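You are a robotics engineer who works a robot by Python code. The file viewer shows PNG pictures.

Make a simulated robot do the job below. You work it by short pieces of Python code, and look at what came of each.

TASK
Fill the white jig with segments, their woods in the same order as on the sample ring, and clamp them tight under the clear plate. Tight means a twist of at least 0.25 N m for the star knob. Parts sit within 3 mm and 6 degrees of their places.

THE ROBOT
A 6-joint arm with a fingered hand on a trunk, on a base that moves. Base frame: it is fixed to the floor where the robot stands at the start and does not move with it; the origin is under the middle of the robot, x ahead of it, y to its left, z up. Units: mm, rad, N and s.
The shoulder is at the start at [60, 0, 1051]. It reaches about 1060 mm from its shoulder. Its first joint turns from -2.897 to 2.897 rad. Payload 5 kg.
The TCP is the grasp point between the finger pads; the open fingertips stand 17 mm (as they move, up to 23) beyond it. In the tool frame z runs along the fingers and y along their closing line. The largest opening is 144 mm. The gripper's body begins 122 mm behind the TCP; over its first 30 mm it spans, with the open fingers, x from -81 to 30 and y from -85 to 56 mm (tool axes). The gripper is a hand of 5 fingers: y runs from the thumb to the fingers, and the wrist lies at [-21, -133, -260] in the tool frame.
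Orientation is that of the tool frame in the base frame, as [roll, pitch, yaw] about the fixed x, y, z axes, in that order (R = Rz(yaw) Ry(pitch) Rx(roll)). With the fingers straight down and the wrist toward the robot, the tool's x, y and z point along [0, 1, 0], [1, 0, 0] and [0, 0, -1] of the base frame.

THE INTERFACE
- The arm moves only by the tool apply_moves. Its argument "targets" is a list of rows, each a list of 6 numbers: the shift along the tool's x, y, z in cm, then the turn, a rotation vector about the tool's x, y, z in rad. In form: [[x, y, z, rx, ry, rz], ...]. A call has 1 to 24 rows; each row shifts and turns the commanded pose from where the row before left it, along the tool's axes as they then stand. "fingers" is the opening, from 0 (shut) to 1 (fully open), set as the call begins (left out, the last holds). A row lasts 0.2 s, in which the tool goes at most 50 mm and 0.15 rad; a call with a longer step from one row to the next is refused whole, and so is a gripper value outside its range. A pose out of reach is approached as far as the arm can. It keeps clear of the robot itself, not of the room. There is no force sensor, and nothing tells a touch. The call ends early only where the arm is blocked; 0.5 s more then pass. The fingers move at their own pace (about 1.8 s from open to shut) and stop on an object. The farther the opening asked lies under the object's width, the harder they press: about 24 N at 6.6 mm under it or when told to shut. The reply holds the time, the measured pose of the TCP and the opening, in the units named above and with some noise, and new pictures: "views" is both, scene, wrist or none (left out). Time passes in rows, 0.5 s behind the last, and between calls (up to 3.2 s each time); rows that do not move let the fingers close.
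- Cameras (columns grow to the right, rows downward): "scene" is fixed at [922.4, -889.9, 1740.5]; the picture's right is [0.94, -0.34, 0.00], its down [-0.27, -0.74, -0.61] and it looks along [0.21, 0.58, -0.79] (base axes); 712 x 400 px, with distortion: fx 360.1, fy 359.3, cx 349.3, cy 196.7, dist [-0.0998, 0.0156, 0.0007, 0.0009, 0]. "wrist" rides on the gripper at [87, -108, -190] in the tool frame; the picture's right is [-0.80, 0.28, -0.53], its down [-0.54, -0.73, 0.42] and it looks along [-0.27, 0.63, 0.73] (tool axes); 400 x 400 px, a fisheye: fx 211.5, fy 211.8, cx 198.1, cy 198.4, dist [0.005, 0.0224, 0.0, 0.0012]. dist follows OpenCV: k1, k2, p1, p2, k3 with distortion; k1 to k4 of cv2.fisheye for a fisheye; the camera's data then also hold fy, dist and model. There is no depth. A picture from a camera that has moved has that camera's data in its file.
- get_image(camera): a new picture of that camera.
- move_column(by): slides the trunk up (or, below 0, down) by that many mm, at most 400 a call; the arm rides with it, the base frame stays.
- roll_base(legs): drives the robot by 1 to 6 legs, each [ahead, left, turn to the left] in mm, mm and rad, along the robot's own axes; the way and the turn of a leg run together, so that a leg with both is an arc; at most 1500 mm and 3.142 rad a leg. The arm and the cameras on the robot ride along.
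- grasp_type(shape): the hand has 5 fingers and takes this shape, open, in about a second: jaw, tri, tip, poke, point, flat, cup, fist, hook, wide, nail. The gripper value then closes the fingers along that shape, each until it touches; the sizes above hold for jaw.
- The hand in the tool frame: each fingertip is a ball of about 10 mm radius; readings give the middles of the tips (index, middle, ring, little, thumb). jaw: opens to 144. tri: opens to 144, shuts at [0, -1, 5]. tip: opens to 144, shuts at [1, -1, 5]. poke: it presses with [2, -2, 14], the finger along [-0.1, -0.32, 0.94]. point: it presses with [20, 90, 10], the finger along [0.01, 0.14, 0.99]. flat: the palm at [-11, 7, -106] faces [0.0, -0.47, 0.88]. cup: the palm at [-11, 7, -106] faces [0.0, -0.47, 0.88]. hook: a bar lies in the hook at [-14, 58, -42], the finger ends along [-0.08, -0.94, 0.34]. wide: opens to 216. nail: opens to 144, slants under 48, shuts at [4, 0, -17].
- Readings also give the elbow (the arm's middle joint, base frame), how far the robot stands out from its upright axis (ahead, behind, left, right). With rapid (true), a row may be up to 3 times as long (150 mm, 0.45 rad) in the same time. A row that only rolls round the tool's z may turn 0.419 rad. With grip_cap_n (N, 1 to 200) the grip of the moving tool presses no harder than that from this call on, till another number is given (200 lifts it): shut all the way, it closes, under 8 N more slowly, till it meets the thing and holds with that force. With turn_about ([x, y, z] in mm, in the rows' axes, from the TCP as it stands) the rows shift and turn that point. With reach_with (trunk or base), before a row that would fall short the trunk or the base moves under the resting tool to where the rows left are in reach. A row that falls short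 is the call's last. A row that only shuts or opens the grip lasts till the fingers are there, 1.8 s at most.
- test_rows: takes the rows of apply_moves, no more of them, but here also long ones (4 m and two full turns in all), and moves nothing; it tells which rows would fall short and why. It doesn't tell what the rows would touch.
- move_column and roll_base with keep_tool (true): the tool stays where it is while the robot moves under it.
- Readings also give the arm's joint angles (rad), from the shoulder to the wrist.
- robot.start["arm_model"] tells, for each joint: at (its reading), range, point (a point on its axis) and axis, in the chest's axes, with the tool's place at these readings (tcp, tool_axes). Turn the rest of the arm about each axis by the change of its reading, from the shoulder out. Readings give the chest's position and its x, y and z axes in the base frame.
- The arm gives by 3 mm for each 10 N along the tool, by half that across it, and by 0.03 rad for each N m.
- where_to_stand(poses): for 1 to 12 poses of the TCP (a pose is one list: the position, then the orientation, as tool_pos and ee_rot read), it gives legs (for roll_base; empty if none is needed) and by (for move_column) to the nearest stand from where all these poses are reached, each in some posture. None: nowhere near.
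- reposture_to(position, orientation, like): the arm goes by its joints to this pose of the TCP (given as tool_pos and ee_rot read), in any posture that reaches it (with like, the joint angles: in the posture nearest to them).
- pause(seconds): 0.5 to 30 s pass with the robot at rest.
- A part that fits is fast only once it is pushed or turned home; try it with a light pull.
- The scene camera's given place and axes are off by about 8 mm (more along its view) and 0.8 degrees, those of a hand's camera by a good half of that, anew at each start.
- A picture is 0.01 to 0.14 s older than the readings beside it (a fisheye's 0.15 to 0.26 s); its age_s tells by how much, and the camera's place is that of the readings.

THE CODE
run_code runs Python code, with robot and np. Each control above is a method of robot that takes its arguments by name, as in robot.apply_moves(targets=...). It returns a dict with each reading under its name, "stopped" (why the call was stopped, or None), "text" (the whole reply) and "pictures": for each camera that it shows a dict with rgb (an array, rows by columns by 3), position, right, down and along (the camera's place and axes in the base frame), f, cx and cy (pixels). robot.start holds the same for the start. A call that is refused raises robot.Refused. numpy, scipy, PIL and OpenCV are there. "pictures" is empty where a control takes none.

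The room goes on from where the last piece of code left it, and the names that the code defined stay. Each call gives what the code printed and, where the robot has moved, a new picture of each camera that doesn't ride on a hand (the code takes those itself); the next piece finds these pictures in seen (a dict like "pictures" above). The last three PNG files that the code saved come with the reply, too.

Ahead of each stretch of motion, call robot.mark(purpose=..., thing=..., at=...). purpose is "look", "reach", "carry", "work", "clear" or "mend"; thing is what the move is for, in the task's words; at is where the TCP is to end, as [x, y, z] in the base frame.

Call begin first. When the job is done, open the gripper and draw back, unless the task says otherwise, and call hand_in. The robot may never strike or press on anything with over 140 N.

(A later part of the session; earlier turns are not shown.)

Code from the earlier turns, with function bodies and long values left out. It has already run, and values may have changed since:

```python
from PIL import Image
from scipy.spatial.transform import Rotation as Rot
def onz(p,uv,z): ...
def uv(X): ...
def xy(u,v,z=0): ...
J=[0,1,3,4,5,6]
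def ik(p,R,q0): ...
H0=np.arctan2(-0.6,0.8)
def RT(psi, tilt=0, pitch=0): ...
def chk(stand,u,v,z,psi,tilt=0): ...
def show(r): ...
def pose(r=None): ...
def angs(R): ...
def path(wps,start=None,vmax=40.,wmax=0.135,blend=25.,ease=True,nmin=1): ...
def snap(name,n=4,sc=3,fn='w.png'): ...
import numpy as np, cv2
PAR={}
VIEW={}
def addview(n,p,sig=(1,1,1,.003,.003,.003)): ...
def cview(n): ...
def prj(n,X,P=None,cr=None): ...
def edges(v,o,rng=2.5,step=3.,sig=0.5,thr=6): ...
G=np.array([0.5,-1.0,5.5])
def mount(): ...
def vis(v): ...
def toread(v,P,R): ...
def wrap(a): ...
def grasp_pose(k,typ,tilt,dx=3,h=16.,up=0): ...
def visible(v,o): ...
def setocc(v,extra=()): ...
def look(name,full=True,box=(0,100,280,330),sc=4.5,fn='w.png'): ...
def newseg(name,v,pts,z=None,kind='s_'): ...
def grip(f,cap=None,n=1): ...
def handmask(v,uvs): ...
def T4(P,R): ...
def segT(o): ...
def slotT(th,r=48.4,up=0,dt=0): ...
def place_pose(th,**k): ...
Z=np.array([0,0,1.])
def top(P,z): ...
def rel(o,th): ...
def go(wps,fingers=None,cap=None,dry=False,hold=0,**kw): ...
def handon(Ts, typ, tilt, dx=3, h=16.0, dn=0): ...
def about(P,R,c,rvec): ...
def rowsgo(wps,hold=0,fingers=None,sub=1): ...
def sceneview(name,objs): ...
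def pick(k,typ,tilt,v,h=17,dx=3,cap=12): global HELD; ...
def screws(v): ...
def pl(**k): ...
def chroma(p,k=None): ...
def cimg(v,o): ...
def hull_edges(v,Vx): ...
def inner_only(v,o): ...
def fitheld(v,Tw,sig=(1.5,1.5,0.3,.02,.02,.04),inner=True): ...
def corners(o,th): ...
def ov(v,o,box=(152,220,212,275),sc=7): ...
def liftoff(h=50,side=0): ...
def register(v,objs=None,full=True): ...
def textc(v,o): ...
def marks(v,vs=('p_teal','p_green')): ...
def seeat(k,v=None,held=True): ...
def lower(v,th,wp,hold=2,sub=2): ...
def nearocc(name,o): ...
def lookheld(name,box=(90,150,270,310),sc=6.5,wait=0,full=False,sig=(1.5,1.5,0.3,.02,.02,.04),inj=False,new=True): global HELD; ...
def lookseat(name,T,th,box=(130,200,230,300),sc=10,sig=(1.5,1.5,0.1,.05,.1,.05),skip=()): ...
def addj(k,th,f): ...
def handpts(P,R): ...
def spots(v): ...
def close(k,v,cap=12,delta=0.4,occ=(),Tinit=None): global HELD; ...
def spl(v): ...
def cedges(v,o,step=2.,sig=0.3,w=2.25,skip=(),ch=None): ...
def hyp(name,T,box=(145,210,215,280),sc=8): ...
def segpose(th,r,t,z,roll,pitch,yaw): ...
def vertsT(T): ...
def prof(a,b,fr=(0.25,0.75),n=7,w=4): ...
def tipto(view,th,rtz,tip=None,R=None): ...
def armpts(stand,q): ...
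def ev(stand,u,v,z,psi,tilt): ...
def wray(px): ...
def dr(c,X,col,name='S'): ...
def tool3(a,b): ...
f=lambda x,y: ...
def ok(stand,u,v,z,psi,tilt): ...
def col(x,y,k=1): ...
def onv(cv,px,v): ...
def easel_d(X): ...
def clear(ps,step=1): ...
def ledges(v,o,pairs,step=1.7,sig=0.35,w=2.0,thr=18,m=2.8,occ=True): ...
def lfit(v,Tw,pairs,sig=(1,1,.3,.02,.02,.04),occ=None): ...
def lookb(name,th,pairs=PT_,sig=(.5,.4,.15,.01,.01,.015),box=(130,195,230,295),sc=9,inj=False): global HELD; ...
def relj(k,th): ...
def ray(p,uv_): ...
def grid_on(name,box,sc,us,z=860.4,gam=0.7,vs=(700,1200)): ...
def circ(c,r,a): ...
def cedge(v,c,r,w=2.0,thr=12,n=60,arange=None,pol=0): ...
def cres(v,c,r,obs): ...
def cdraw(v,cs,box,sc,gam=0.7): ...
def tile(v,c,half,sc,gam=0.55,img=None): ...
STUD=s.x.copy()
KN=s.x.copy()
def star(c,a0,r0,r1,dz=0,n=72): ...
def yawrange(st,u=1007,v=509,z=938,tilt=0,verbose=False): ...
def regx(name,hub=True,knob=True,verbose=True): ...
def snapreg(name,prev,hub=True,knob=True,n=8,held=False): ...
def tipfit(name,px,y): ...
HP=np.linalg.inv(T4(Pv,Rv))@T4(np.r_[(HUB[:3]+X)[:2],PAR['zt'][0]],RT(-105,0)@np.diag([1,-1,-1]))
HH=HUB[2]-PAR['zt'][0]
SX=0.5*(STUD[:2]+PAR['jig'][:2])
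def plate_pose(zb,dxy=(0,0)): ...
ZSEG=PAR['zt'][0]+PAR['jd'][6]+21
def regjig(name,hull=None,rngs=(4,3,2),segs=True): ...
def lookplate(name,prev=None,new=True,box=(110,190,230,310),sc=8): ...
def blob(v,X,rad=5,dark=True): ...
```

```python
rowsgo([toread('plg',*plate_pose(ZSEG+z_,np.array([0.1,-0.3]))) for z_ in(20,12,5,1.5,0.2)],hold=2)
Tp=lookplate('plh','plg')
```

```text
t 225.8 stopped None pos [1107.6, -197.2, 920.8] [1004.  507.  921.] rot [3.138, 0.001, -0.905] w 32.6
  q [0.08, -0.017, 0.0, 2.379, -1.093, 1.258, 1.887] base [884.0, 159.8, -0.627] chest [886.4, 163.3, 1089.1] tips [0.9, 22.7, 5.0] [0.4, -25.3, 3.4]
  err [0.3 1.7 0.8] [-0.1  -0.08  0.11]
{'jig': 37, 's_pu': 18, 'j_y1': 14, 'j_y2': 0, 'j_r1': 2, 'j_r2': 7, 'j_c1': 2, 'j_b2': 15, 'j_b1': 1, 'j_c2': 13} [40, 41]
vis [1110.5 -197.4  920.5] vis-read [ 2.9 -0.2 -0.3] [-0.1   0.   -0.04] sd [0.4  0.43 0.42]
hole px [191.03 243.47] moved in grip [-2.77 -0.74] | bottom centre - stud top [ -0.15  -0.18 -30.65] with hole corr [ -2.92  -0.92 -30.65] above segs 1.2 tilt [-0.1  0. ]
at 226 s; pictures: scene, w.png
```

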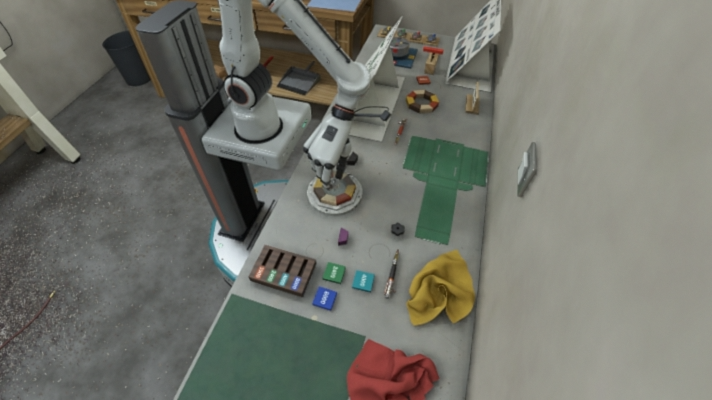

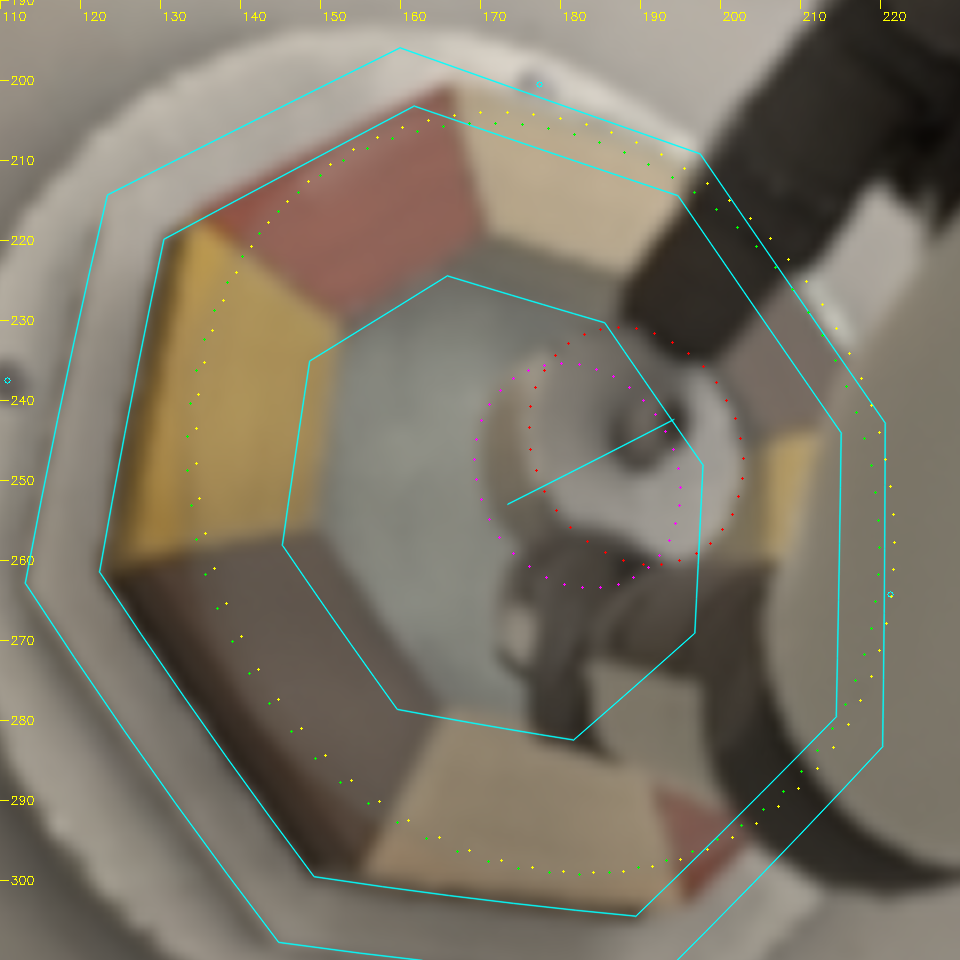

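```python
P0,R0=pose()
rowsgo([(P0-1.2*Z,R0)])
robot.mark(purpose='clear',thing='clear plate',at=[float(a) for a in P0+45*Z])
grip(0.35,n=2)
def sweep(st,psis,u=1007,v=509,z=940):
    bu,bv,hd,cz=st;Rb=Rot.from_euler('z',H0+np.radians(hd)).as_matrix();cb=xy(bu,bv,cz);p=Rb.T@(xy(u,v,z)-cb)
    q,e=chk(st,u,v,z,psis[0],0);Q=[];E=[]
    for s_ in psis: q,e=ik(p,Rb.T@RT(s_,0),q);Q.append(q[J]);E.append(e)
    Q=np.array(Q);return 'e%.0f J2min %.2f J3max %.2f J5 %.2f..%.2f J6 %.2f..%.2f maxdq'%(max(E),Q[:,1].min(),Q[:,2].max(),Q[:,4].min(),Q[:,4].max(),Q[:,5].min(),Q[:,5].max()),np.abs(np.diff(Q,axis=0)).max(0).round(2)
for st in[(545,658,1,1000),(545,658,1,940),(510,658,1,940),(510,658,1,880),(480,658,1,940),(480,658,1,880)]: print(st,*sweep(st,np.arange(72,-229,-12)))
for psi in(-108,-48,12,72): print(psi,ev((611,658,1,1090),1225,430,882,psi,0),'|',ev((510,658,1,940),1225,430,882,psi,0))
```

```text
t 226.2 stopped None pos [1107.5, -197.2, 920.7] [1004.  507.  921.] rot [3.138, 0.001, -0.905] w 32.7
  q [0.08, -0.017, 0.0, 2.379, -1.093, 1.257, 1.887] base [884.0, 159.7, -0.627] chest [886.4, 163.4, 1089.1] tips [0.9, 22.7, 5.0] [0.4, -25.3, 3.4]
  err [-0.1  0.   1.1] [0. 0. 0.]
t 227.9 stopped None pos [1107.9, -199.0, 920.4] [1006.  506.  920.] rot [3.139, 0.001, -0.905] w 45.5
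  q [0.08, -0.017, 0.0, 2.381, -1.091, 1.253, 1.89] base [884.0, 159.8, -0.627] chest [886.4, 163.4, 1089.0] tips [1.4, 25.2, 3.9] [1.1, -25.2, 1.8]
(545, 658, 1, 1000) e0 J2min -0.37 J3max 2.39 J5 0.55..2.33 J6 -2.60..2.72 maxdq [0.1  0.08 0.08 0.38 0.18 0.58]
(545, 658, 1, 940) e0 J2min -0.42 J3max 2.28 J5 0.74..2.60 J6 -2.59..2.59 maxdq [0.1  0.08 0.08 0.3  0.18 0.48]
(510, 658, 1, 940) e0 J2min -0.32 J3max 2.20 J5 0.72..2.70 J6 -2.54..2.57 maxdq [0.09 0.08 0.09 0.3  0.18 0.48]
(510, 658, 1, 880) e21 J2min -0.35 J3max 2.08 J5 0.89..2.86 J6 -2.54..2.34 maxdq [0.09 0.08 0.09 0.26 0.2  0.42]
(480, 658, 1, 940) e0 J2min -0.24 J3max 2.13 J5 0.70..2.85 J6 -2.50..2.54 maxdq [0.08 0.08 0.1  0.29 0.18 0.48]
(480, 658, 1, 880) e30 J2min -0.26 J3max 2.01 J5 0.88..2.86 J6 -2.50..2.37 maxdq [0.08 0.08 0.1  0.25 0.24 0.41]
-108 e0 q[ 0.18  0.6   1.62 -1.09  1.35  1.72] arm186 hand303 wall107 | e0 q[ 0.16  0.76  0.97 -1.23  1.87  1.21] arm142 hand303 wall107
-48 e0 q[ 0.33  0.35  2.02 -1.13  0.42  1.32] arm207 hand252 wall177 | e0 q[ 0.27  0.39  1.54 -0.74  0.83  0.68] arm193 hand252 wall177
12 e0 q[ 0.59  0.44  1.89  0.81  0.63 -1.73] arm262 hand277 wall168 | e0 q[ 0.5   0.48  1.42  0.32  0.94 -1.25] arm283 hand277 wall168
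72 e0 q[ 0.62  0.76  1.35  0.19  1.55 -2.57] arm259 hand355 wall145 | e0 q[ 0.54  1.02  0.53 -0.09  2.12 -2.45] arm241 hand355 wall145
at 228 s; pictures: scene
```

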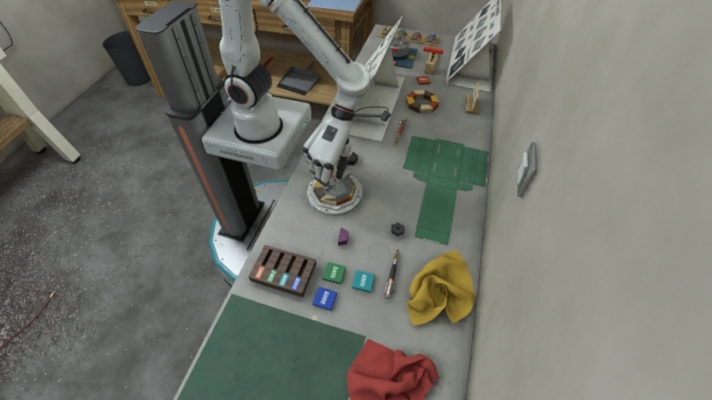

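```python
p=snap('pli',n=6,fn=None);print(p['r']['fingertips'],p['r']['gripper_width'])
Image.fromarray(np.hstack([tile('plh',np.r_[SX,915],45,7,0.8)[0],tile('plh',np.r_[SX,915],45,7,0.8,img=p['rgb'])[0]])).save('h.png')
```

```text
[[1.4, 25.2, 3.9], [-12.6, -4.5, -72.5], [-34.7, -10.3, -83.1], [-51.5, -11.1, -91.1], [1.1, -25.2, 1.8]] 45.5
at 228 s; pictures: h.png
```

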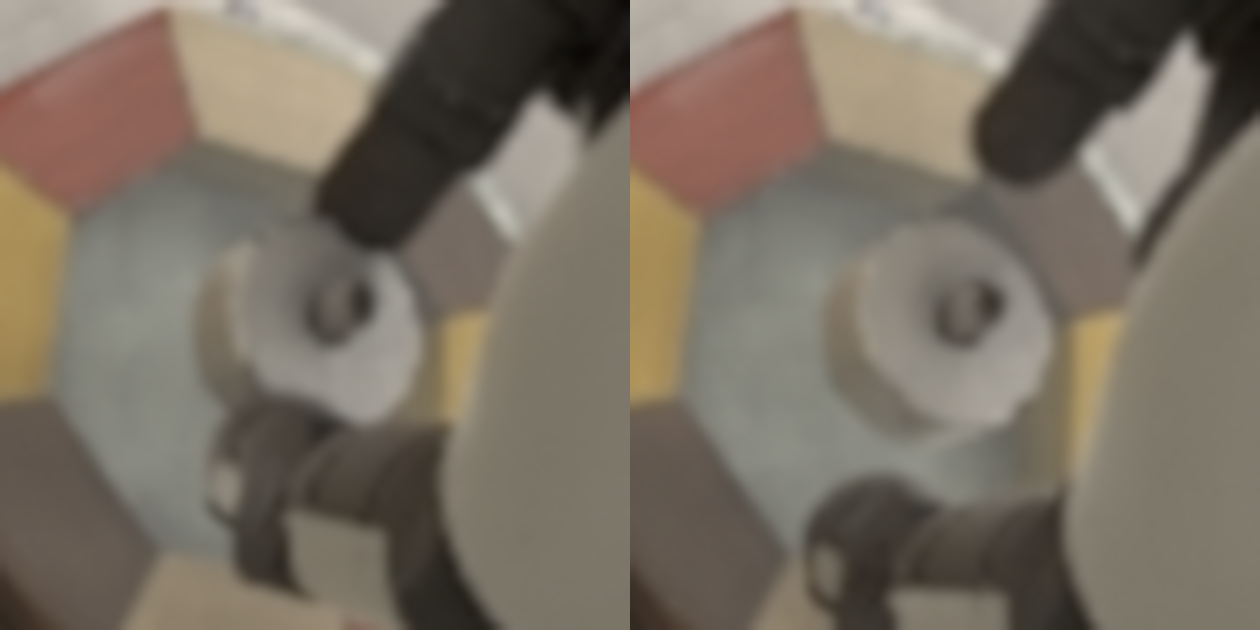

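```python
P0,R0=pose();Rg=RT(-109,0);Pg=np.r_[KN[:2],PAR['zt'][0]+16.0]-Rg@G
robot.mark(purpose='reach',thing='star knob',at=[float(a) for a in Pg])
Ph,Rh=toread('plc',Pg+28*Z,Rg)
wps=[(P0+34*Z,R0),(np.r_[P0[:2]+0.25*(Ph-P0)[:2],966],R0),(np.r_[P0[:2]+0.9*(Ph-P0)[:2],945],Rh),(Ph,Rh)]
ps=path(wps,blend=18);o_=clear(ps);assert o_[:,:3].min()>38
print([(int(np.linalg.norm(P[:2]-SX)),int(P[2])) for P,R in ps])
go(wps,fingers=0.36,hold=2,blend=18)
p=snap('kna',n=8,fn=None);addview('kna',p,(1.3,1.3,1.1,.002,.002,.002));PAR['v_kna'][:]=PAR['v_plc'];setocc('kna',[])
print([(o,edges('kna',o,rng=3)) for o in ['jig','s_pu'] if visible('kna',o)],marks('kna'));regx('kna',hub=False)
def sdraw(v,c,a0,box,sc,gam=0.55,r0=17.5,r1=2.0):
    a=VIEW[v]['rgb'][box[1]:box[3],box[0]:box[2]].astype(np.float32);a=cv2.resize(a,None,fx=sc,fy=sc,interpolation=cv2.INTER_CUBIC);a=np.ascontiguousarray((255*(np.clip(a,0,255)/255)**gam).astype(np.uint8))
    for X_,col_ in[(star(c,a0,r0,r1),(255,0,0)),(star(c,a0,r0,r1,-11),(0,128,255)),(circ(c-21.4*Z,12.5,np.linspace(0,6.28,30)),(0,255,0)),(circ(c,2.8,np.linspace(0,6.28,12)),(255,255,0))]:
        for k in (prj(v,X_)+.5-np.array(box[:2]))*sc: cv2.circle(a,tuple(np.int32(k)),1,col_,-1)
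    return a
KA=H0+np.radians(-19)
Image.fromarray(sdraw('kna',KN,KA,(130,200,230,300),10)).save('w.png')
```

```text
min clearances arm/easel, hand/easel, wall, lowest hand z [ 99. 186. 107. 948.] at [0 0 9 9] qmin [ 0.09 -0.06  1.59 -1.1   1.25  1.63] qmax [ 0.2   0.57  2.38 -1.09  1.44  1.88]
[(2, 920), (2, 938), (26, 959), (62, 964), (99, 960), (135, 955), (172, 950), (207, 941), (224, 922), (231, 911)]
rows 9 ikerr 0.0 max dq [0.02 0.1  0.13 0.   0.05 0.08] qend [ 0.2   0.57  1.59 -1.09  1.41  1.65] reach ok
t 231.0 stopped None pos [1233.4, -391.2, 911.6] [1221.  427.  912.] rot [3.141, 0.004, -0.976] w 51.8
  q [0.197, 0.562, 0.0, 1.6, -1.096, 1.414, 1.655] base [884.0, 159.7, -0.627] chest [886.9, 162.6, 1089.1] tips [-0.5, 35.2, 5.8] [-0.6, -36.9, 3.3]
  err [-1.4  1.9 -0.1] [ 0.02  0.18 -0.04] angs [-109.05, 0.23, -0.03]
[('jig', 2), ('s_pu', 0)] ['p_teal']
kna hub n 0 0 res  knob [0.09 0.  ] vis-read [ 2.5 -0.7 -3. ] sd [0.56 0.52 0.77]
at 231 s; pictures: scene, w.png
```

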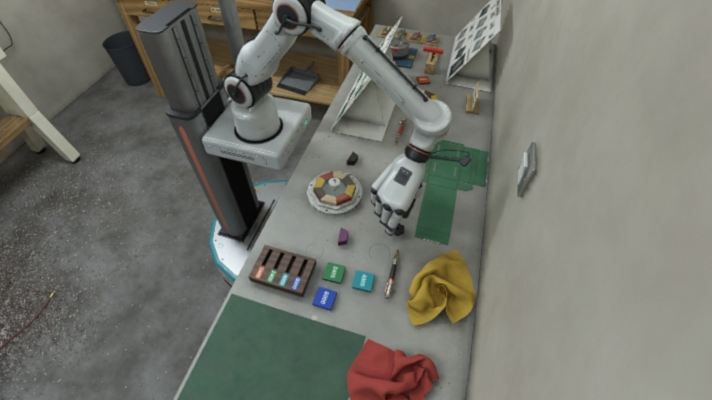

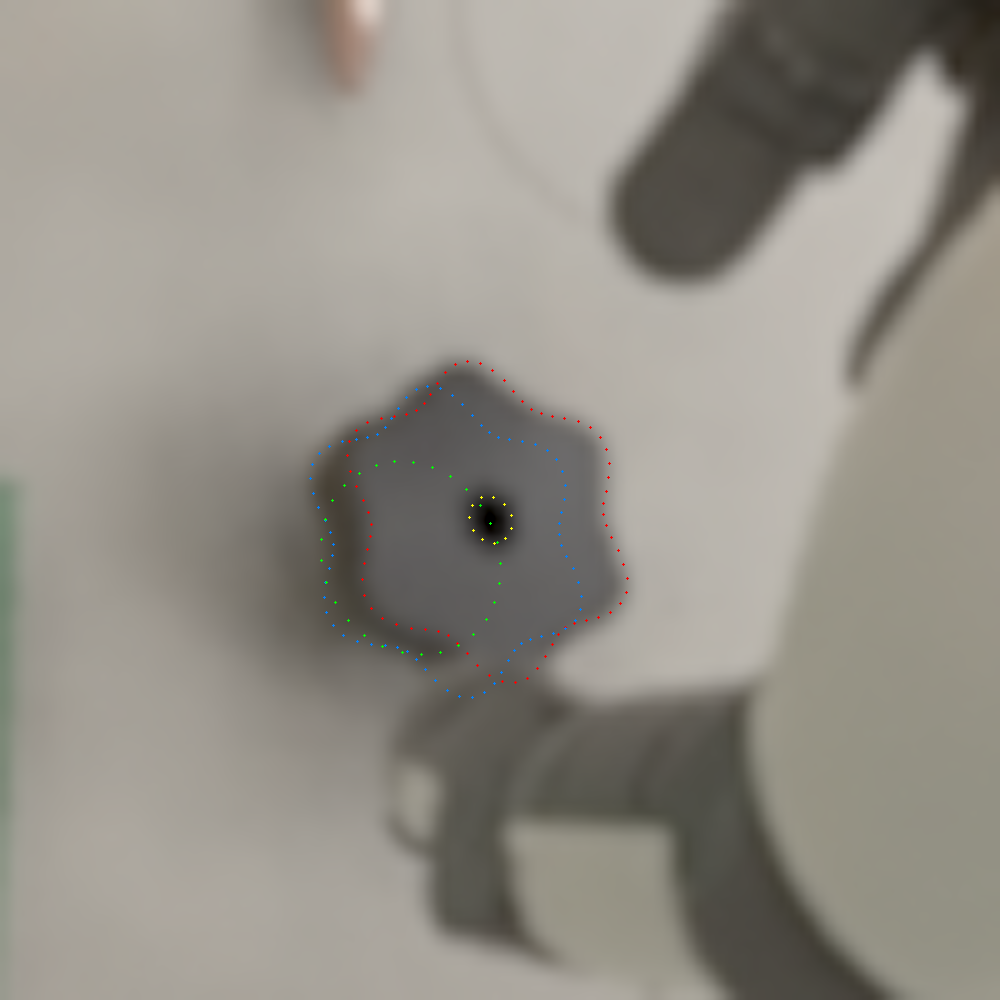

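```python
Rg=RT(-108.5,0);Pg=np.r_[KN[:2],PAR['zt'][0]+16.0]-Rg@G+0.3*Rg[:,0]
rowsgo([toread('kna',Pg+d*Z,Rg) for d in(17,8,2.5,0)],hold=2)
def snapk(name,prev):
    p=snap(name,n=8,fn=None);addview(name,p,(1.3,1.3,1.1,.002,.002,.002));PAR['v_'+name][:]=PAR['v_'+prev];setocc(name,[])
    print(marks(name));regx(name,hub=False);Pv,Rv=vis(name);print('G rel knob (tool axes)',(Rv.T@(Pv+Rv@G-KN)).round(1),'G height',((Pv+Rv@G)[2]-PAR['zt'][0]).round(1));return p
p=snapk('knb','kna')
Image.fromarray(sdraw('knb',KN,KA,(140,195,240,295),10,r0=17.3,r1=1.7)).save('w.png')
```

```text
t 232.2 stopped None pos [1235.7, -393.2, 884.7] [1224.  427.  885.] rot [3.141, 0.006, -0.968] w 51.8
  q [0.194, 0.6, 0.0, 1.613, -1.094, 1.365, 1.703] base [884.0, 159.8, -0.627] chest [887.0, 162.5, 1089.1] tips [-0.5, 35.2, 5.8] [-0.6, -36.9, 3.3]
  err [ 1.8 -2.5 -0.5] [ 0.27  0.04 -0.05]
['p_teal']
knb hub n 0 0 res  knob [ 0.14 -0.  ] vis-read [ 1.5  3.2 -1.4] sd [0.68 0.63 0.85]
G rel knob (tool axes) [-0.5 -1.5  4.3] G height 17.1
at 232 s; pictures: scene, w.png
```

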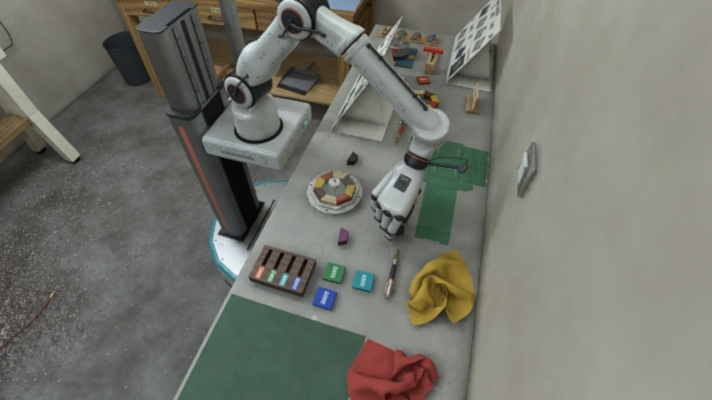

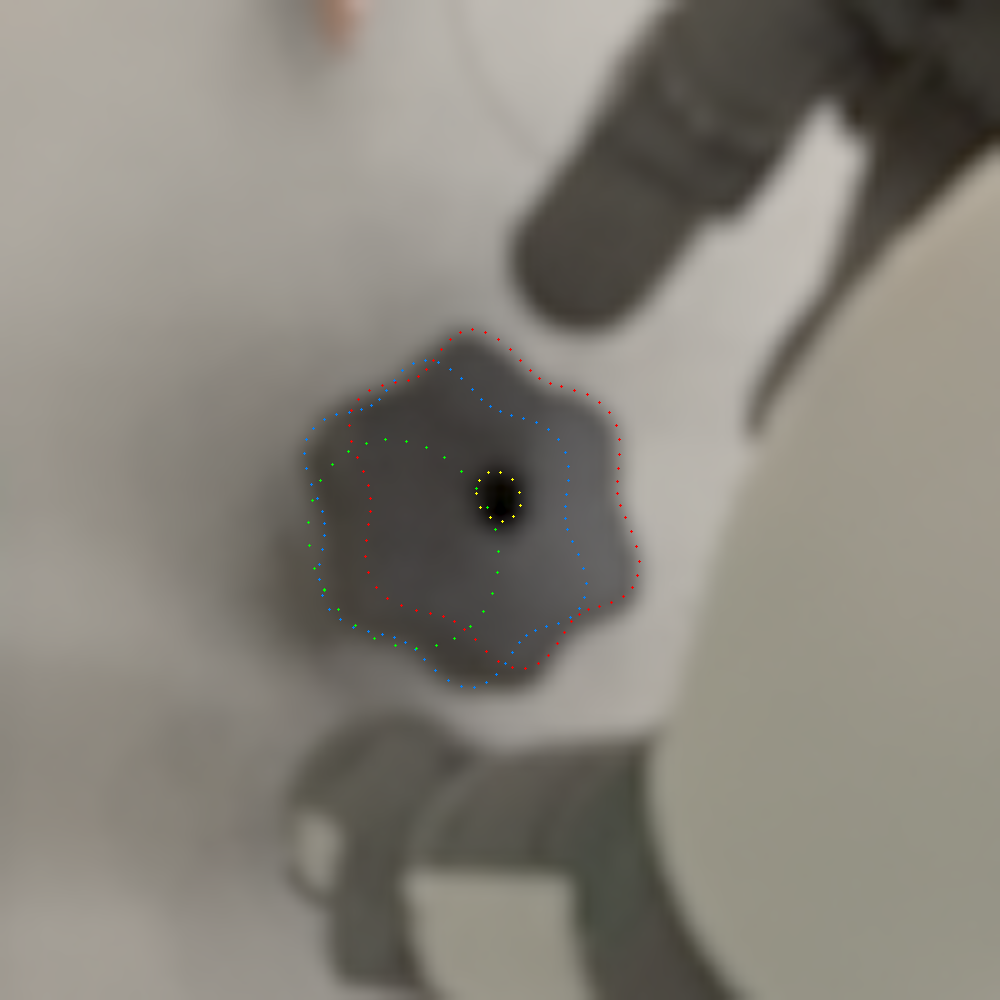

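```python
P0,R0=pose()
rowsgo([(P0+0.7*R0[:,0]-0.8*Z,R0)],hold=1,fingers=0.29)
p=snapk('knc','knb')
r=grip(0,14,n=2)
p=snap('knd',n=8,fn=None);p['held']=True
for a in('position','right','down','along'): p[a]=VIEW['knc'][a]
addview('knd',p,(1.2,1.2,1.0,.002,.002,.002));PAR['v_knd'][:]=PAR['v_knc'];Pv,Rv=vis('knd')
q=blob('knd',KN,4.5);X=onz(cview('knd'),q,KN[2])[0];print('hole px',q,'knob moved',(Rv.T@(X-KN)).round(2),'in tool',(Rv.T@(X-Pv)).round(2))
Image.fromarray(sdraw('knd',X,KA,(140,195,240,295),10,r0=17.3,r1=1.7)).save('w.png')
```

```text
t 233.1 stopped None pos [1236.1, -392.9, 883.4] [1225.  427.  883.] rot [3.141, 0.006, -0.968] w 43.6
  q [0.194, 0.606, 0.0, 1.609, -1.094, 1.365, 1.703] base [884.0, 159.8, -0.627] chest [887.0, 162.5, 1089.1] tips [1.3, 28.8, 5.4] [-0.6, -30.3, 4.0]
  err [ 0.   0.9 -0.5] [0. 0. 0.]
['p_teal']
knc hub n 0 0 res  knob [0.11 0.03] vis-read [ 2.1  2.1 -1. ] sd [0.64 0.57 0.88]
G rel knob (tool axes) [ 0.8 -1.8  5.1] G height 16.2
t 234.2 stopped None pos [1235.9, -393.2, 883.5] [1225.  427.  884.] rot [3.141, 0.006, -0.968] w 38.3
  q [0.195, 0.606, 0.0, 1.609, -1.094, 1.363, 1.703] base [884.0, 159.7, -0.627] chest [887.1, 162.6, 1089.4] tips [0.5, 27.3, 4.4] [-0.3, -27.9, 3.6]
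hole px [190.6013346  244.17601371] knob moved [ 0.28 -0.08 -0.  ] in tool [-0.    0.71  0.36]
at 234 s; pictures: scene, w.png
```

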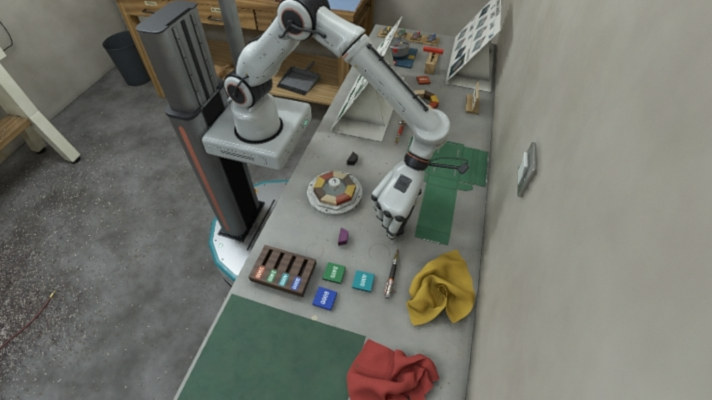

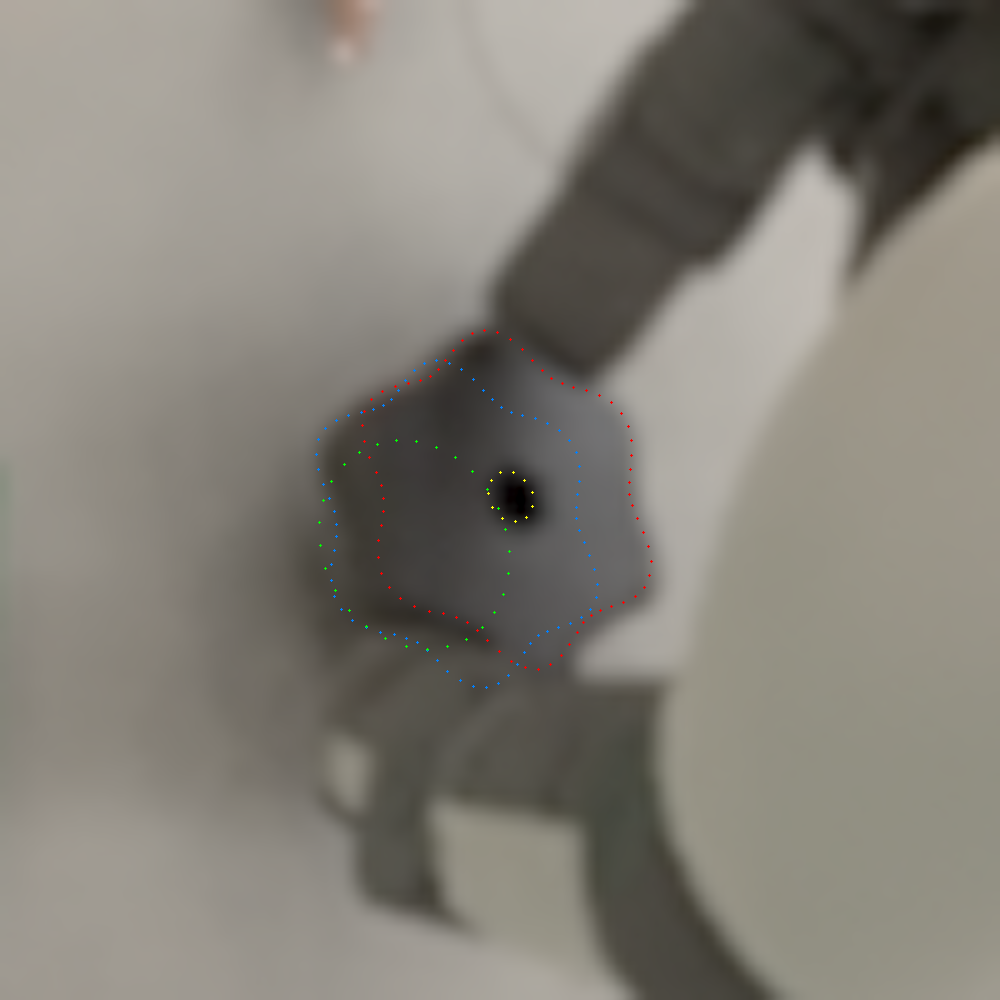

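```python
HKtop=Rv.T@(X-Pv);HKax=Rv.T@Z;KH=KN[2]-PAR['zt'][0];KQ0=q.copy();print(HKtop,HKax,KH)
print(*sweep((521,658,1,970),np.arange(72,-229,-12)))
P0,R0=pose()
robot.mark(purpose='carry',thing='star knob',at=[float(SX[0]),float(SX[1]),float(STUD[2]+KH)])
go([(P0+40*Z,R0),(P0+xy(-15,10,100),R0)],vmax=32)
r=robot.roll_base(legs=[[-90,0,0]]);show(r)
r=robot.move_column(by=-120,keep_tool=True);show(r)
bx,by,bh=r['robot x, y, heading'];print(uv([bx,by,0]),bh-H0,angs(pose()[1]))
p=snap('kne',n=4,fn=None);addview('kne',p);Pv,Rv=vis('kne');print(blob('kne',Pv+Rv@HKtop,4.5),KQ0)
```

```text
[-0.00475567  0.71298707  0.35649868] [-0.00517808  0.00123804 -0.99998583] 21.386786130241603
e0 J2min -0.33 J3max 2.28 J5 0.63..2.51 J6 -2.56..2.66 maxdq [0.09 0.08 0.09 0.33 0.18 0.53]
rows 5 ikerr 0.0 max dq [0.   0.05 0.01 0.01 0.05 0.05] qend [ 0.18  0.44  1.6  -1.12  1.54  1.52] reach ok
t 235.7 stopped None pos [1229.8, -374.8, 981.9] [1209.  438.  982.] rot [3.141, 0.006, -0.966] w 38.3
  q [0.182, 0.436, 0.0, 1.606, -1.117, 1.539, 1.531] base [884.0, 159.8, -0.627] chest [887.0, 162.8, 1089.4] tips [0.5, 27.3, 4.4] [-0.3, -27.9, 3.6]
  err [-0.1  1.4 -1.6] [-0.   -0.    0.11] angs [-108.48, 0.34, -0.03]
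t 236.9 stopped None pos [1155.1, -321.7, 980.9] [1117.  436.  981.] rot [3.141, 0.007, -0.969] w 38.3
  q [0.183, 0.436, 0.0, 1.604, -1.117, 1.539, 1.531] base [812.9, 215.9, -0.628] chest [812.8, 215.4, 1090.6] tips [0.5, 27.3, 4.4] [-0.3, -27.9, 3.6]
t 239.4 stopped None pos [1154.9, -322.3, 982.4] [1117.  435.  982.] rot [3.141, 0.004, -0.97] w 38.3
  q [0.183, 0.354, 0.0, 1.428, -1.206, 1.813, 1.253] base [812.7, 216.0, -0.628] chest [812.0, 216.8, 973.6] tips [0.5, 27.3, 4.4] [-0.3, -27.9, 3.6]
[521. 660.   0.] 0.015501108793284368 (np.float64(-108.71), np.float64(0.23), np.float64(-0.03))
[191.01641959 244.57581417] [190.6013346  244.17601371]
at 239 s; pictures: scene
```

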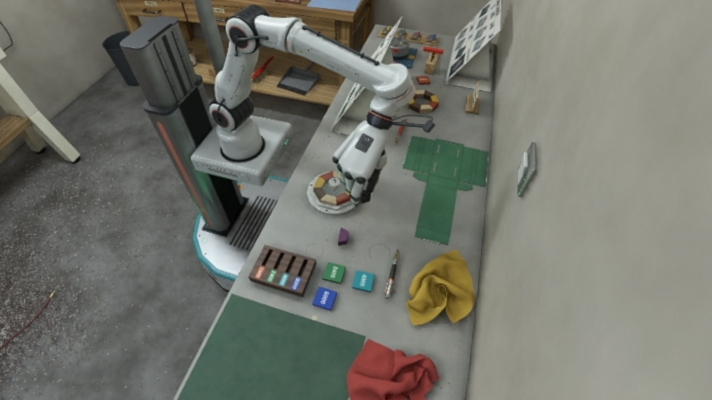

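```python
def Rk(psi):
    R=RT(psi,0);ax=R@HKax;rvv=np.cross(ax,Z);return Rot.from_rotvec(rvv).as_matrix()@R
def knob_pose(psi,zb,dxy=(0,0)):
    R=Rk(psi);return np.r_[SX+dxy,zb+KH]-R@HKtop,R
P0,R0=pose();Ph,Rh=knob_pose(72,STUD[2]+7);Ph=Ph-np.array([0.8,1.5,-1.3])
wps=[(P0+0.35*(Ph-P0)*[1,1,0],RT(-48,0)),(P0+0.7*(Ph-P0)*[1,1,0.3],RT(12,0)),(Ph+10*Z,RT(62,0)),(Ph,Rh)]
ps=path(wps);o_=clear(ps);assert o_[:,:3].min()>38
go(wps,hold=2)
def lookknob(name,prev=None,new=True,box=(120,190,240,310),sc=8,off=None):
    if new:
        p=snap(name,n=8,fn=None);p['held']=True;addview(name,p,(1.8,1.8,1.2,.002,.002,.002))
        if prev: PAR['v_'+name][:]=PAR['v_'+prev]
        if off is not None: PAR['v_'+name][:3]=off
    Pv,Rv=vis(name);top_=Pv+Rv@HKtop;a=np.linspace(0,6.28,24)
    hull=cv2.convexHull(prj(name,np.r_[circ(top_,21,a),circ(top_-11*Z,21,a),circ(top_-21*Z,14,a),circ(np.r_[SX,ZSEG+3],18,a),circ(np.r_[SX,ZSEG+21],18,a)]).astype(np.float32))
    regjig(name,hull)
    Pv,Rv=vis(name);top_=Pv+Rv@HKtop;q=blob(name,top_,4.5);Xh=onz(cview(name),q,top_[2])[0];bot=top_-KH*(Rv@HKax)
    print('hole px',q.round(2),'moved in grip (tool)',(Rv.T@(Xh-top_)).round(2),'| bottom - stud top',(bot-np.r_[SX,STUD[2]]).round(2),'with corr',(bot+(Xh-top_)-np.r_[SX,STUD[2]]).round(2),'tilt',np.degrees((Rv@HKax)[:2]).round(1))
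    ps_=np.radians(float(angs(Rv)[0]))+H0+np.pi/2
    im=sdraw(name,Xh,ps_,box,sc,r0=17.3,r1=1.7)
    for c_,r_,col_ in[(np.r_[SX,ZSEG+HH],16.78,(0,255,255)),(np.r_[SX,STUD[2]],3,(255,0,255))]:
        for k in (prj(name,circ(c_,r_,np.linspace(0,2*np.pi,int(12+r_),endpoint=False)))+.5-np.array(box[:2]))*sc: cv2.circle(im,tuple(np.int32(k)),1,col_,-1)
    Image.fromarray(im).save('w.png');return Xh,top_
Xh,top_=lookknob('knf',off=[0.8,1.5,-1.3])
```

```text
min clearances arm/easel, hand/easel, wall, lowest hand z [183. 171. 213. 994.] at [ 3 10  0 25] qmin [ 0.18 -0.16  1.43 -1.2   0.71 -2.57] qmax [0.67 0.36 2.04 0.35 1.81 1.26]
rows 25 ikerr 0.0 max dq [0.04 0.07 0.09 0.19 0.13 0.29] qend [ 0.64  0.17  1.74  0.06  1.78 -2.57] reach ok
t 245.8 stopped None pos [1107.8, -198.4, 956.1] [1005.  506.  956.] rot [3.14, 0.002, 2.184] w 38.3
  q [0.637, 0.166, 0.0, 1.74, 0.065, 1.78, -2.566] base [812.7, 216.0, -0.628] chest [811.5, 216.9, 973.6] tips [0.5, 27.3, 4.4] [-0.3, -27.9, 3.6]
  err [-1.   1.  -1.4] [0.16 0.09 0.  ] angs [72.0, 0.11, -0.09]
{'jig': 36, 's_pu': 27, 'j_y1': 0, 'j_y2': 9, 'j_r1': 9, 'j_r2': 4, 'j_c1': 10, 'j_b2': 1, 'j_b1': 12, 'j_c2': 10} [42, 43, 't_sp1']
vis [1109.3 -197.6  956.3] vis-read [1.5 0.8 0.2] [ 0.06  0.09 -0.05] sd [0.48 0.5  0.41]
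hole px [191.12 244.04] moved in grip (tool) [-0.51  0.47  0.  ] | bottom - stud top [-0.36  0.37  7.11] with corr [0.32 0.22 7.11] tilt [ 0.2 -0.2]
at 246 s; pictures: scene, w.png
```

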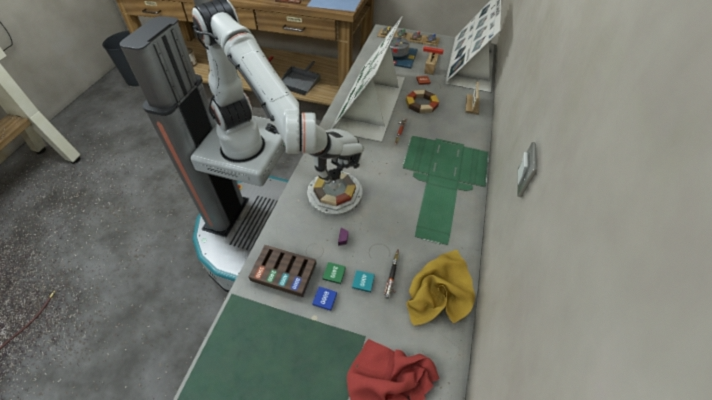

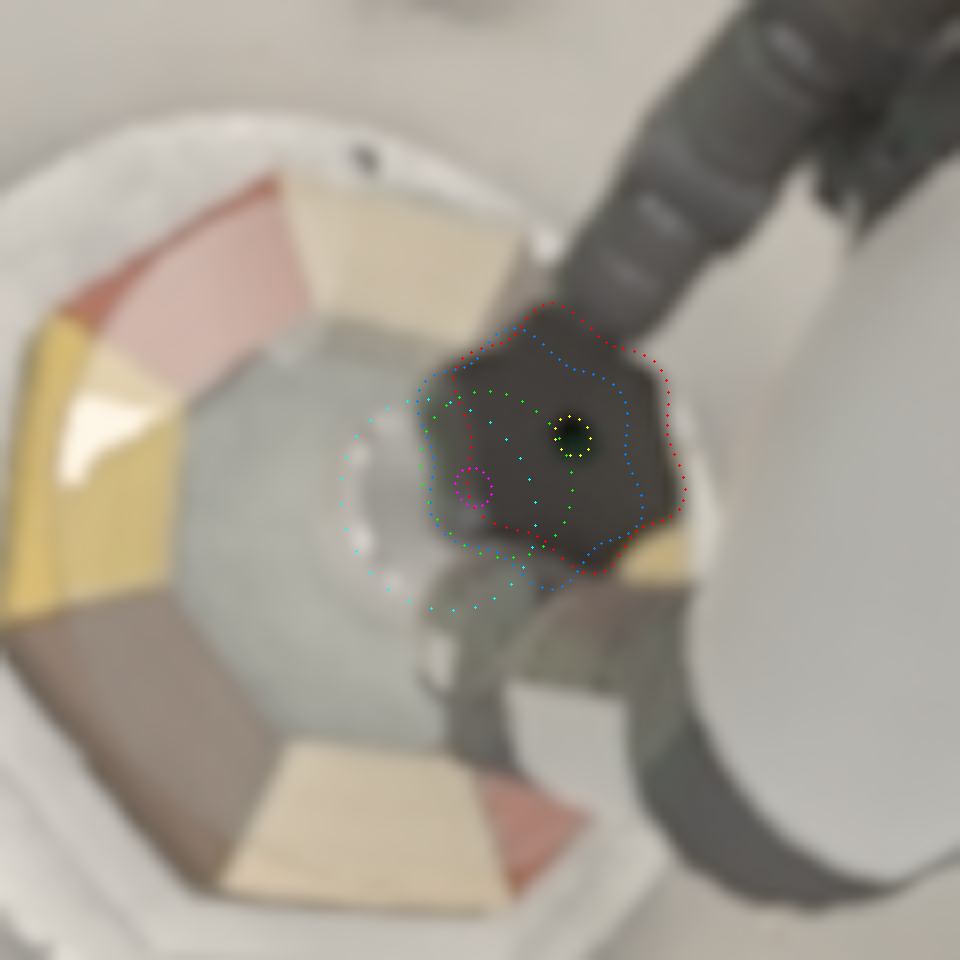

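```python
rowsgo([toread('knf',*knob_pose(72,STUD[2]+z_)) for z_ in(3,0,-2.5)],hold=2)
Xh,top_=lookknob('kng','knf')
```

```text
t 246.9 stopped None pos [1107.7, -200.0, 947.8] [1006.  505.  948.] rot [3.136, 0.008, 2.182] w 38.4
  q [0.641, 0.169, 0.0, 1.759, 0.082, 1.754, -2.574] base [812.7, 216.0, -0.628] chest [811.5, 216.8, 973.6] tips [0.5, 27.3, 4.4] [-0.3, -27.9, 3.6]
  err [-0.4 -1.3  1.3] [ 0.07 -0.2  -0.16]
{'jig': 25, 's_pu': 28, 'j_y1': 0, 'j_y2': 12, 'j_r1': 10, 'j_r2': 4, 'j_c1': 11, 'j_b2': 0, 'j_b1': 11, 'j_c2': 10} [42, 43, 't_sp1']
vis [1110.1 -197.4  947.8] vis-read [2.4 2.6 0. ] [ 0.09 -0.06  0.07] sd [0.46 0.48 0.4 ]
hole px [191.   244.08] moved in grip (tool) [-0.41  0.35  0.01] | bottom - stud top [ 0.58  0.47 -1.32] with corr [ 1.1   0.34 -1.32] tilt [-0.4 -0.1]
at 247 s; pictures: scene, w.png
```

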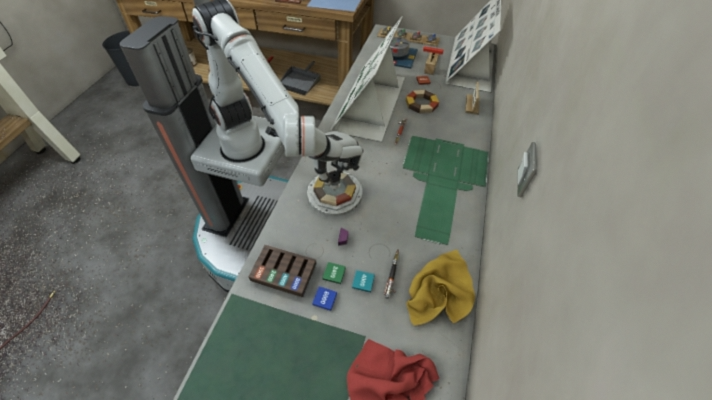

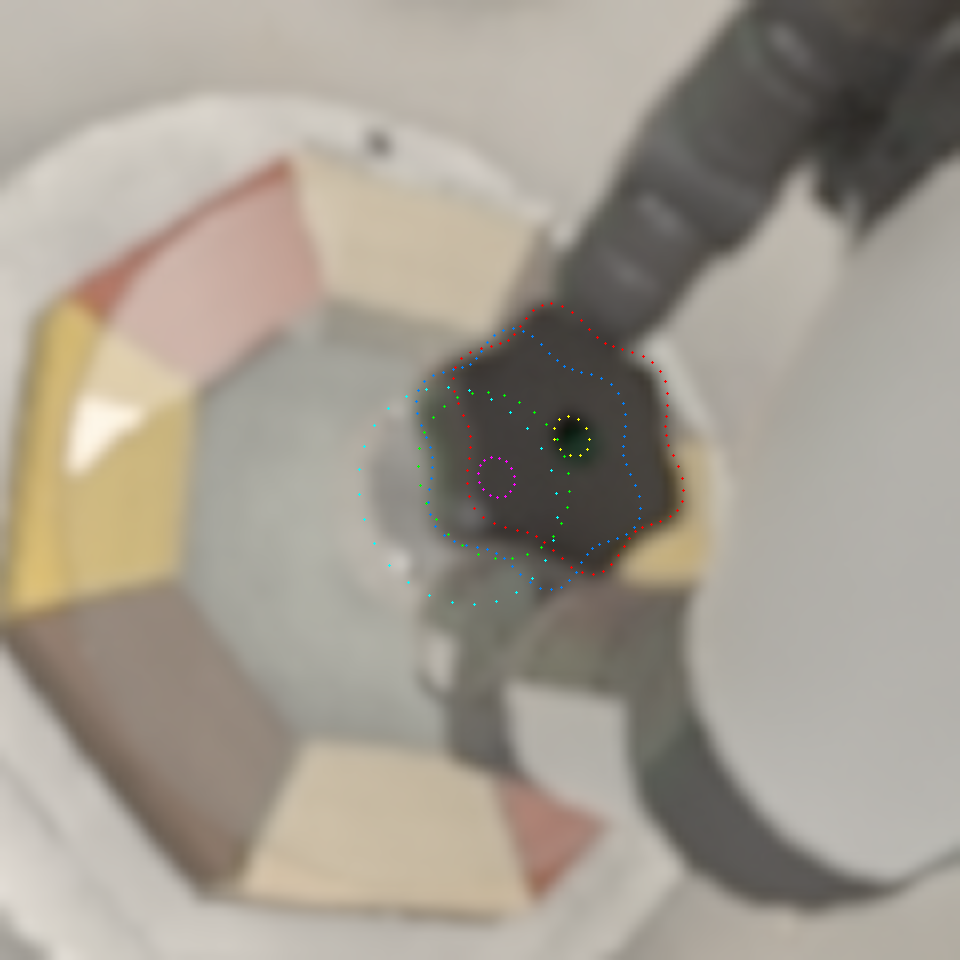

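```python
rowsgo([toread('kng',*knob_pose(72,STUD[2]-4.3))],hold=2)
Xh,top_=lookknob('knh','kng')
def diffim(a,b,box=(160,205,225,290),sc=8):
    A=VIEW[a]['rgb'][box[1]:box[3],box[0]:box[2]].astype(np.float32);B=VIEW[b]['rgb'][box[1]:box[3],box[0]:box[2]].astype(np.float32)
    f=lambda a:cv2.resize(a,None,fx=sc,fy=sc,interpolation=cv2.INTER_CUBIC)
    g=lambda a:255*(np.clip(a,0,255)/255)**0.6
    Image.fromarray(np.hstack([g(f(A)),g(f(B)),np.clip(128+3*f(B-A),0,255)]).astype(np.uint8)).save('h.png')
diffim('knf','knh')
```

```text
t 247.6 stopped None pos [1109.1, -199.8, 945.4] [1007.  506.  945.] rot [-3.136, 0.007, 2.184] w 38.2
  q [0.635, 0.171, 0.0, 1.759, 0.079, 1.745, -2.564] base [812.7, 216.1, -0.628] chest [810.2, 215.4, 973.0] tips [0.8, 26.8, 4.7] [-0.3, -27.9, 3.6]
  err [1.8 0.6 0.6] [-0.22  0.2   0.07]
{'jig': 36, 's_pu': 29, 'j_y1': 0, 'j_y2': 13, 'j_r1': 10, 'j_r2': 3, 'j_c1': 12, 'j_b2': 0, 'j_b1': 13, 'j_c2': 10} [42, 43, 't_sp1']
vis [1109.7 -197.7  945.5] vis-read [0.6 2.1 0.1] [ 0.19  0.01 -0.14] sd [0.46 0.47 0.38]
hole px [190.85 244.71] moved in grip (tool) [-0.48 -0.41  0.  ] | bottom - stud top [ 0.    0.07 -3.66] with corr [-0.06 -0.56 -3.66] tilt [0.3 0.1]
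at 248 s; pictures: scene, w.png, h.png
```

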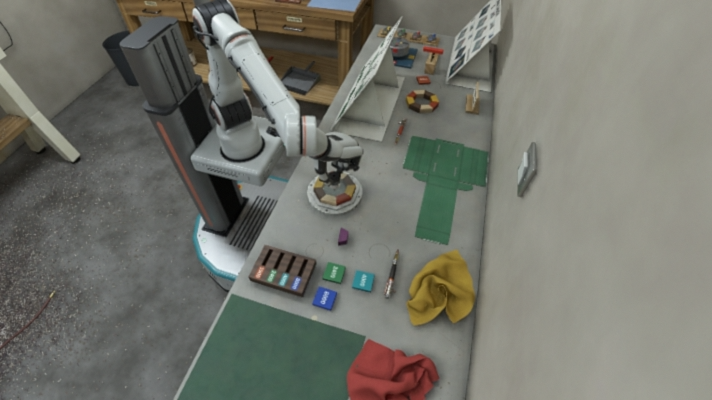

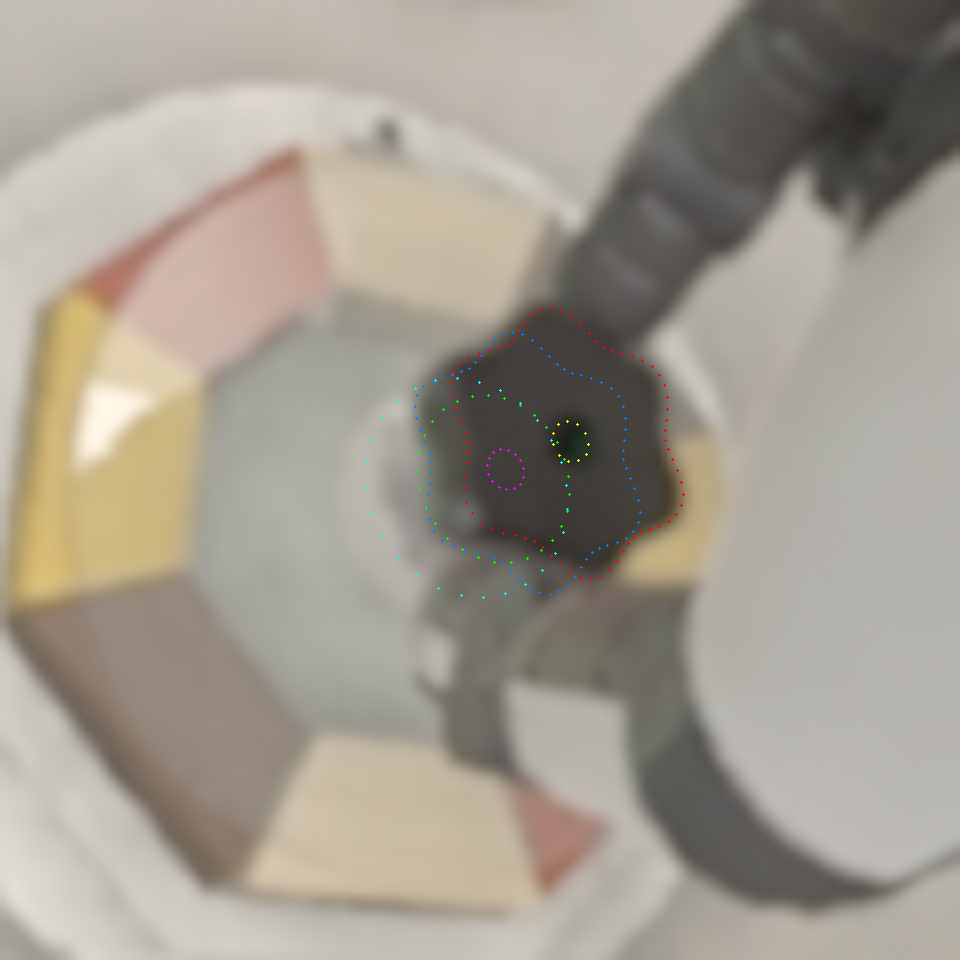

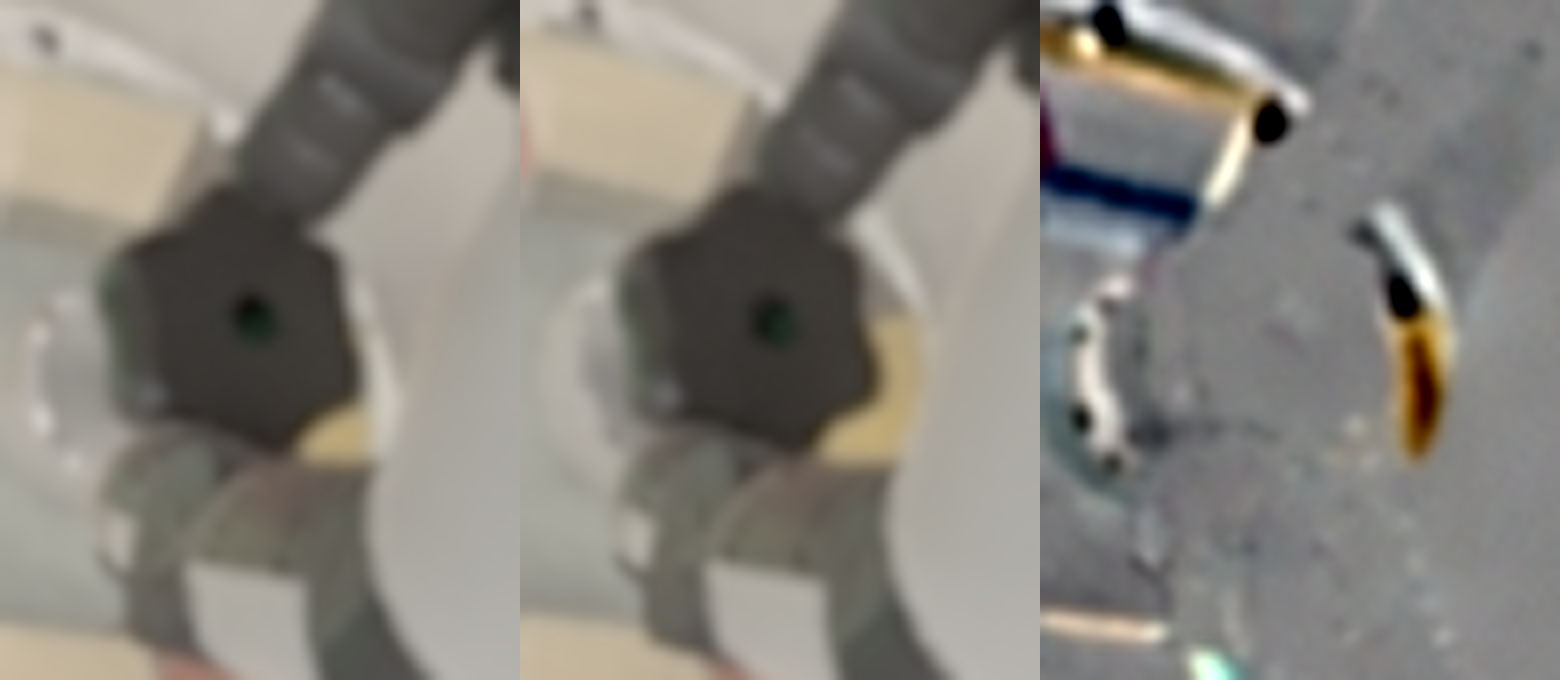

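```python
P0,R0=pose()
rowsgo([(P0-2.5*Z,R0)],hold=2)
Xh,top_=lookknob('kni','knh')
diffim('knh','kni')
```

```text
t 248.3 stopped None pos [1109.3, -200.6, 944.4] [1008.  505.  944.] rot [-3.138, 0.006, 2.182] w 38.3
  q [0.635, 0.171, 0.0, 1.761, 0.08, 1.742, -2.566] base [812.7, 216.0, -0.628] chest [810.1, 215.5, 973.1] tips [0.8, 26.8, 4.7] [-0.3, -27.9, 3.6]
  err [ 0.2 -0.8  1.5] [ 0.11 -0.06 -0.11]
{'jig': 36, 's_pu': 29, 'j_y1': 0, 'j_y2': 13, 'j_r1': 10, 'j_r2': 3, 'j_c1': 12, 'j_b2': 0, 'j_b1': 14, 'j_c2': 10} [42, 43, 't_sp1']
vis [1109.7 -197.7  945. ] vis-read [0.4 2.9 0.6] [ 0.05  0.03 -0.02] sd [0.46 0.47 0.38]
hole px [191.34 244.69] moved in grip (tool) [-1.02 -0.09  0.01] | bottom - stud top [-0.04  0.07 -4.14] with corr [ 0.47 -0.81 -4.14] tilt [0.2 0.1]
at 248 s; pictures: scene, w.png, h.png
```

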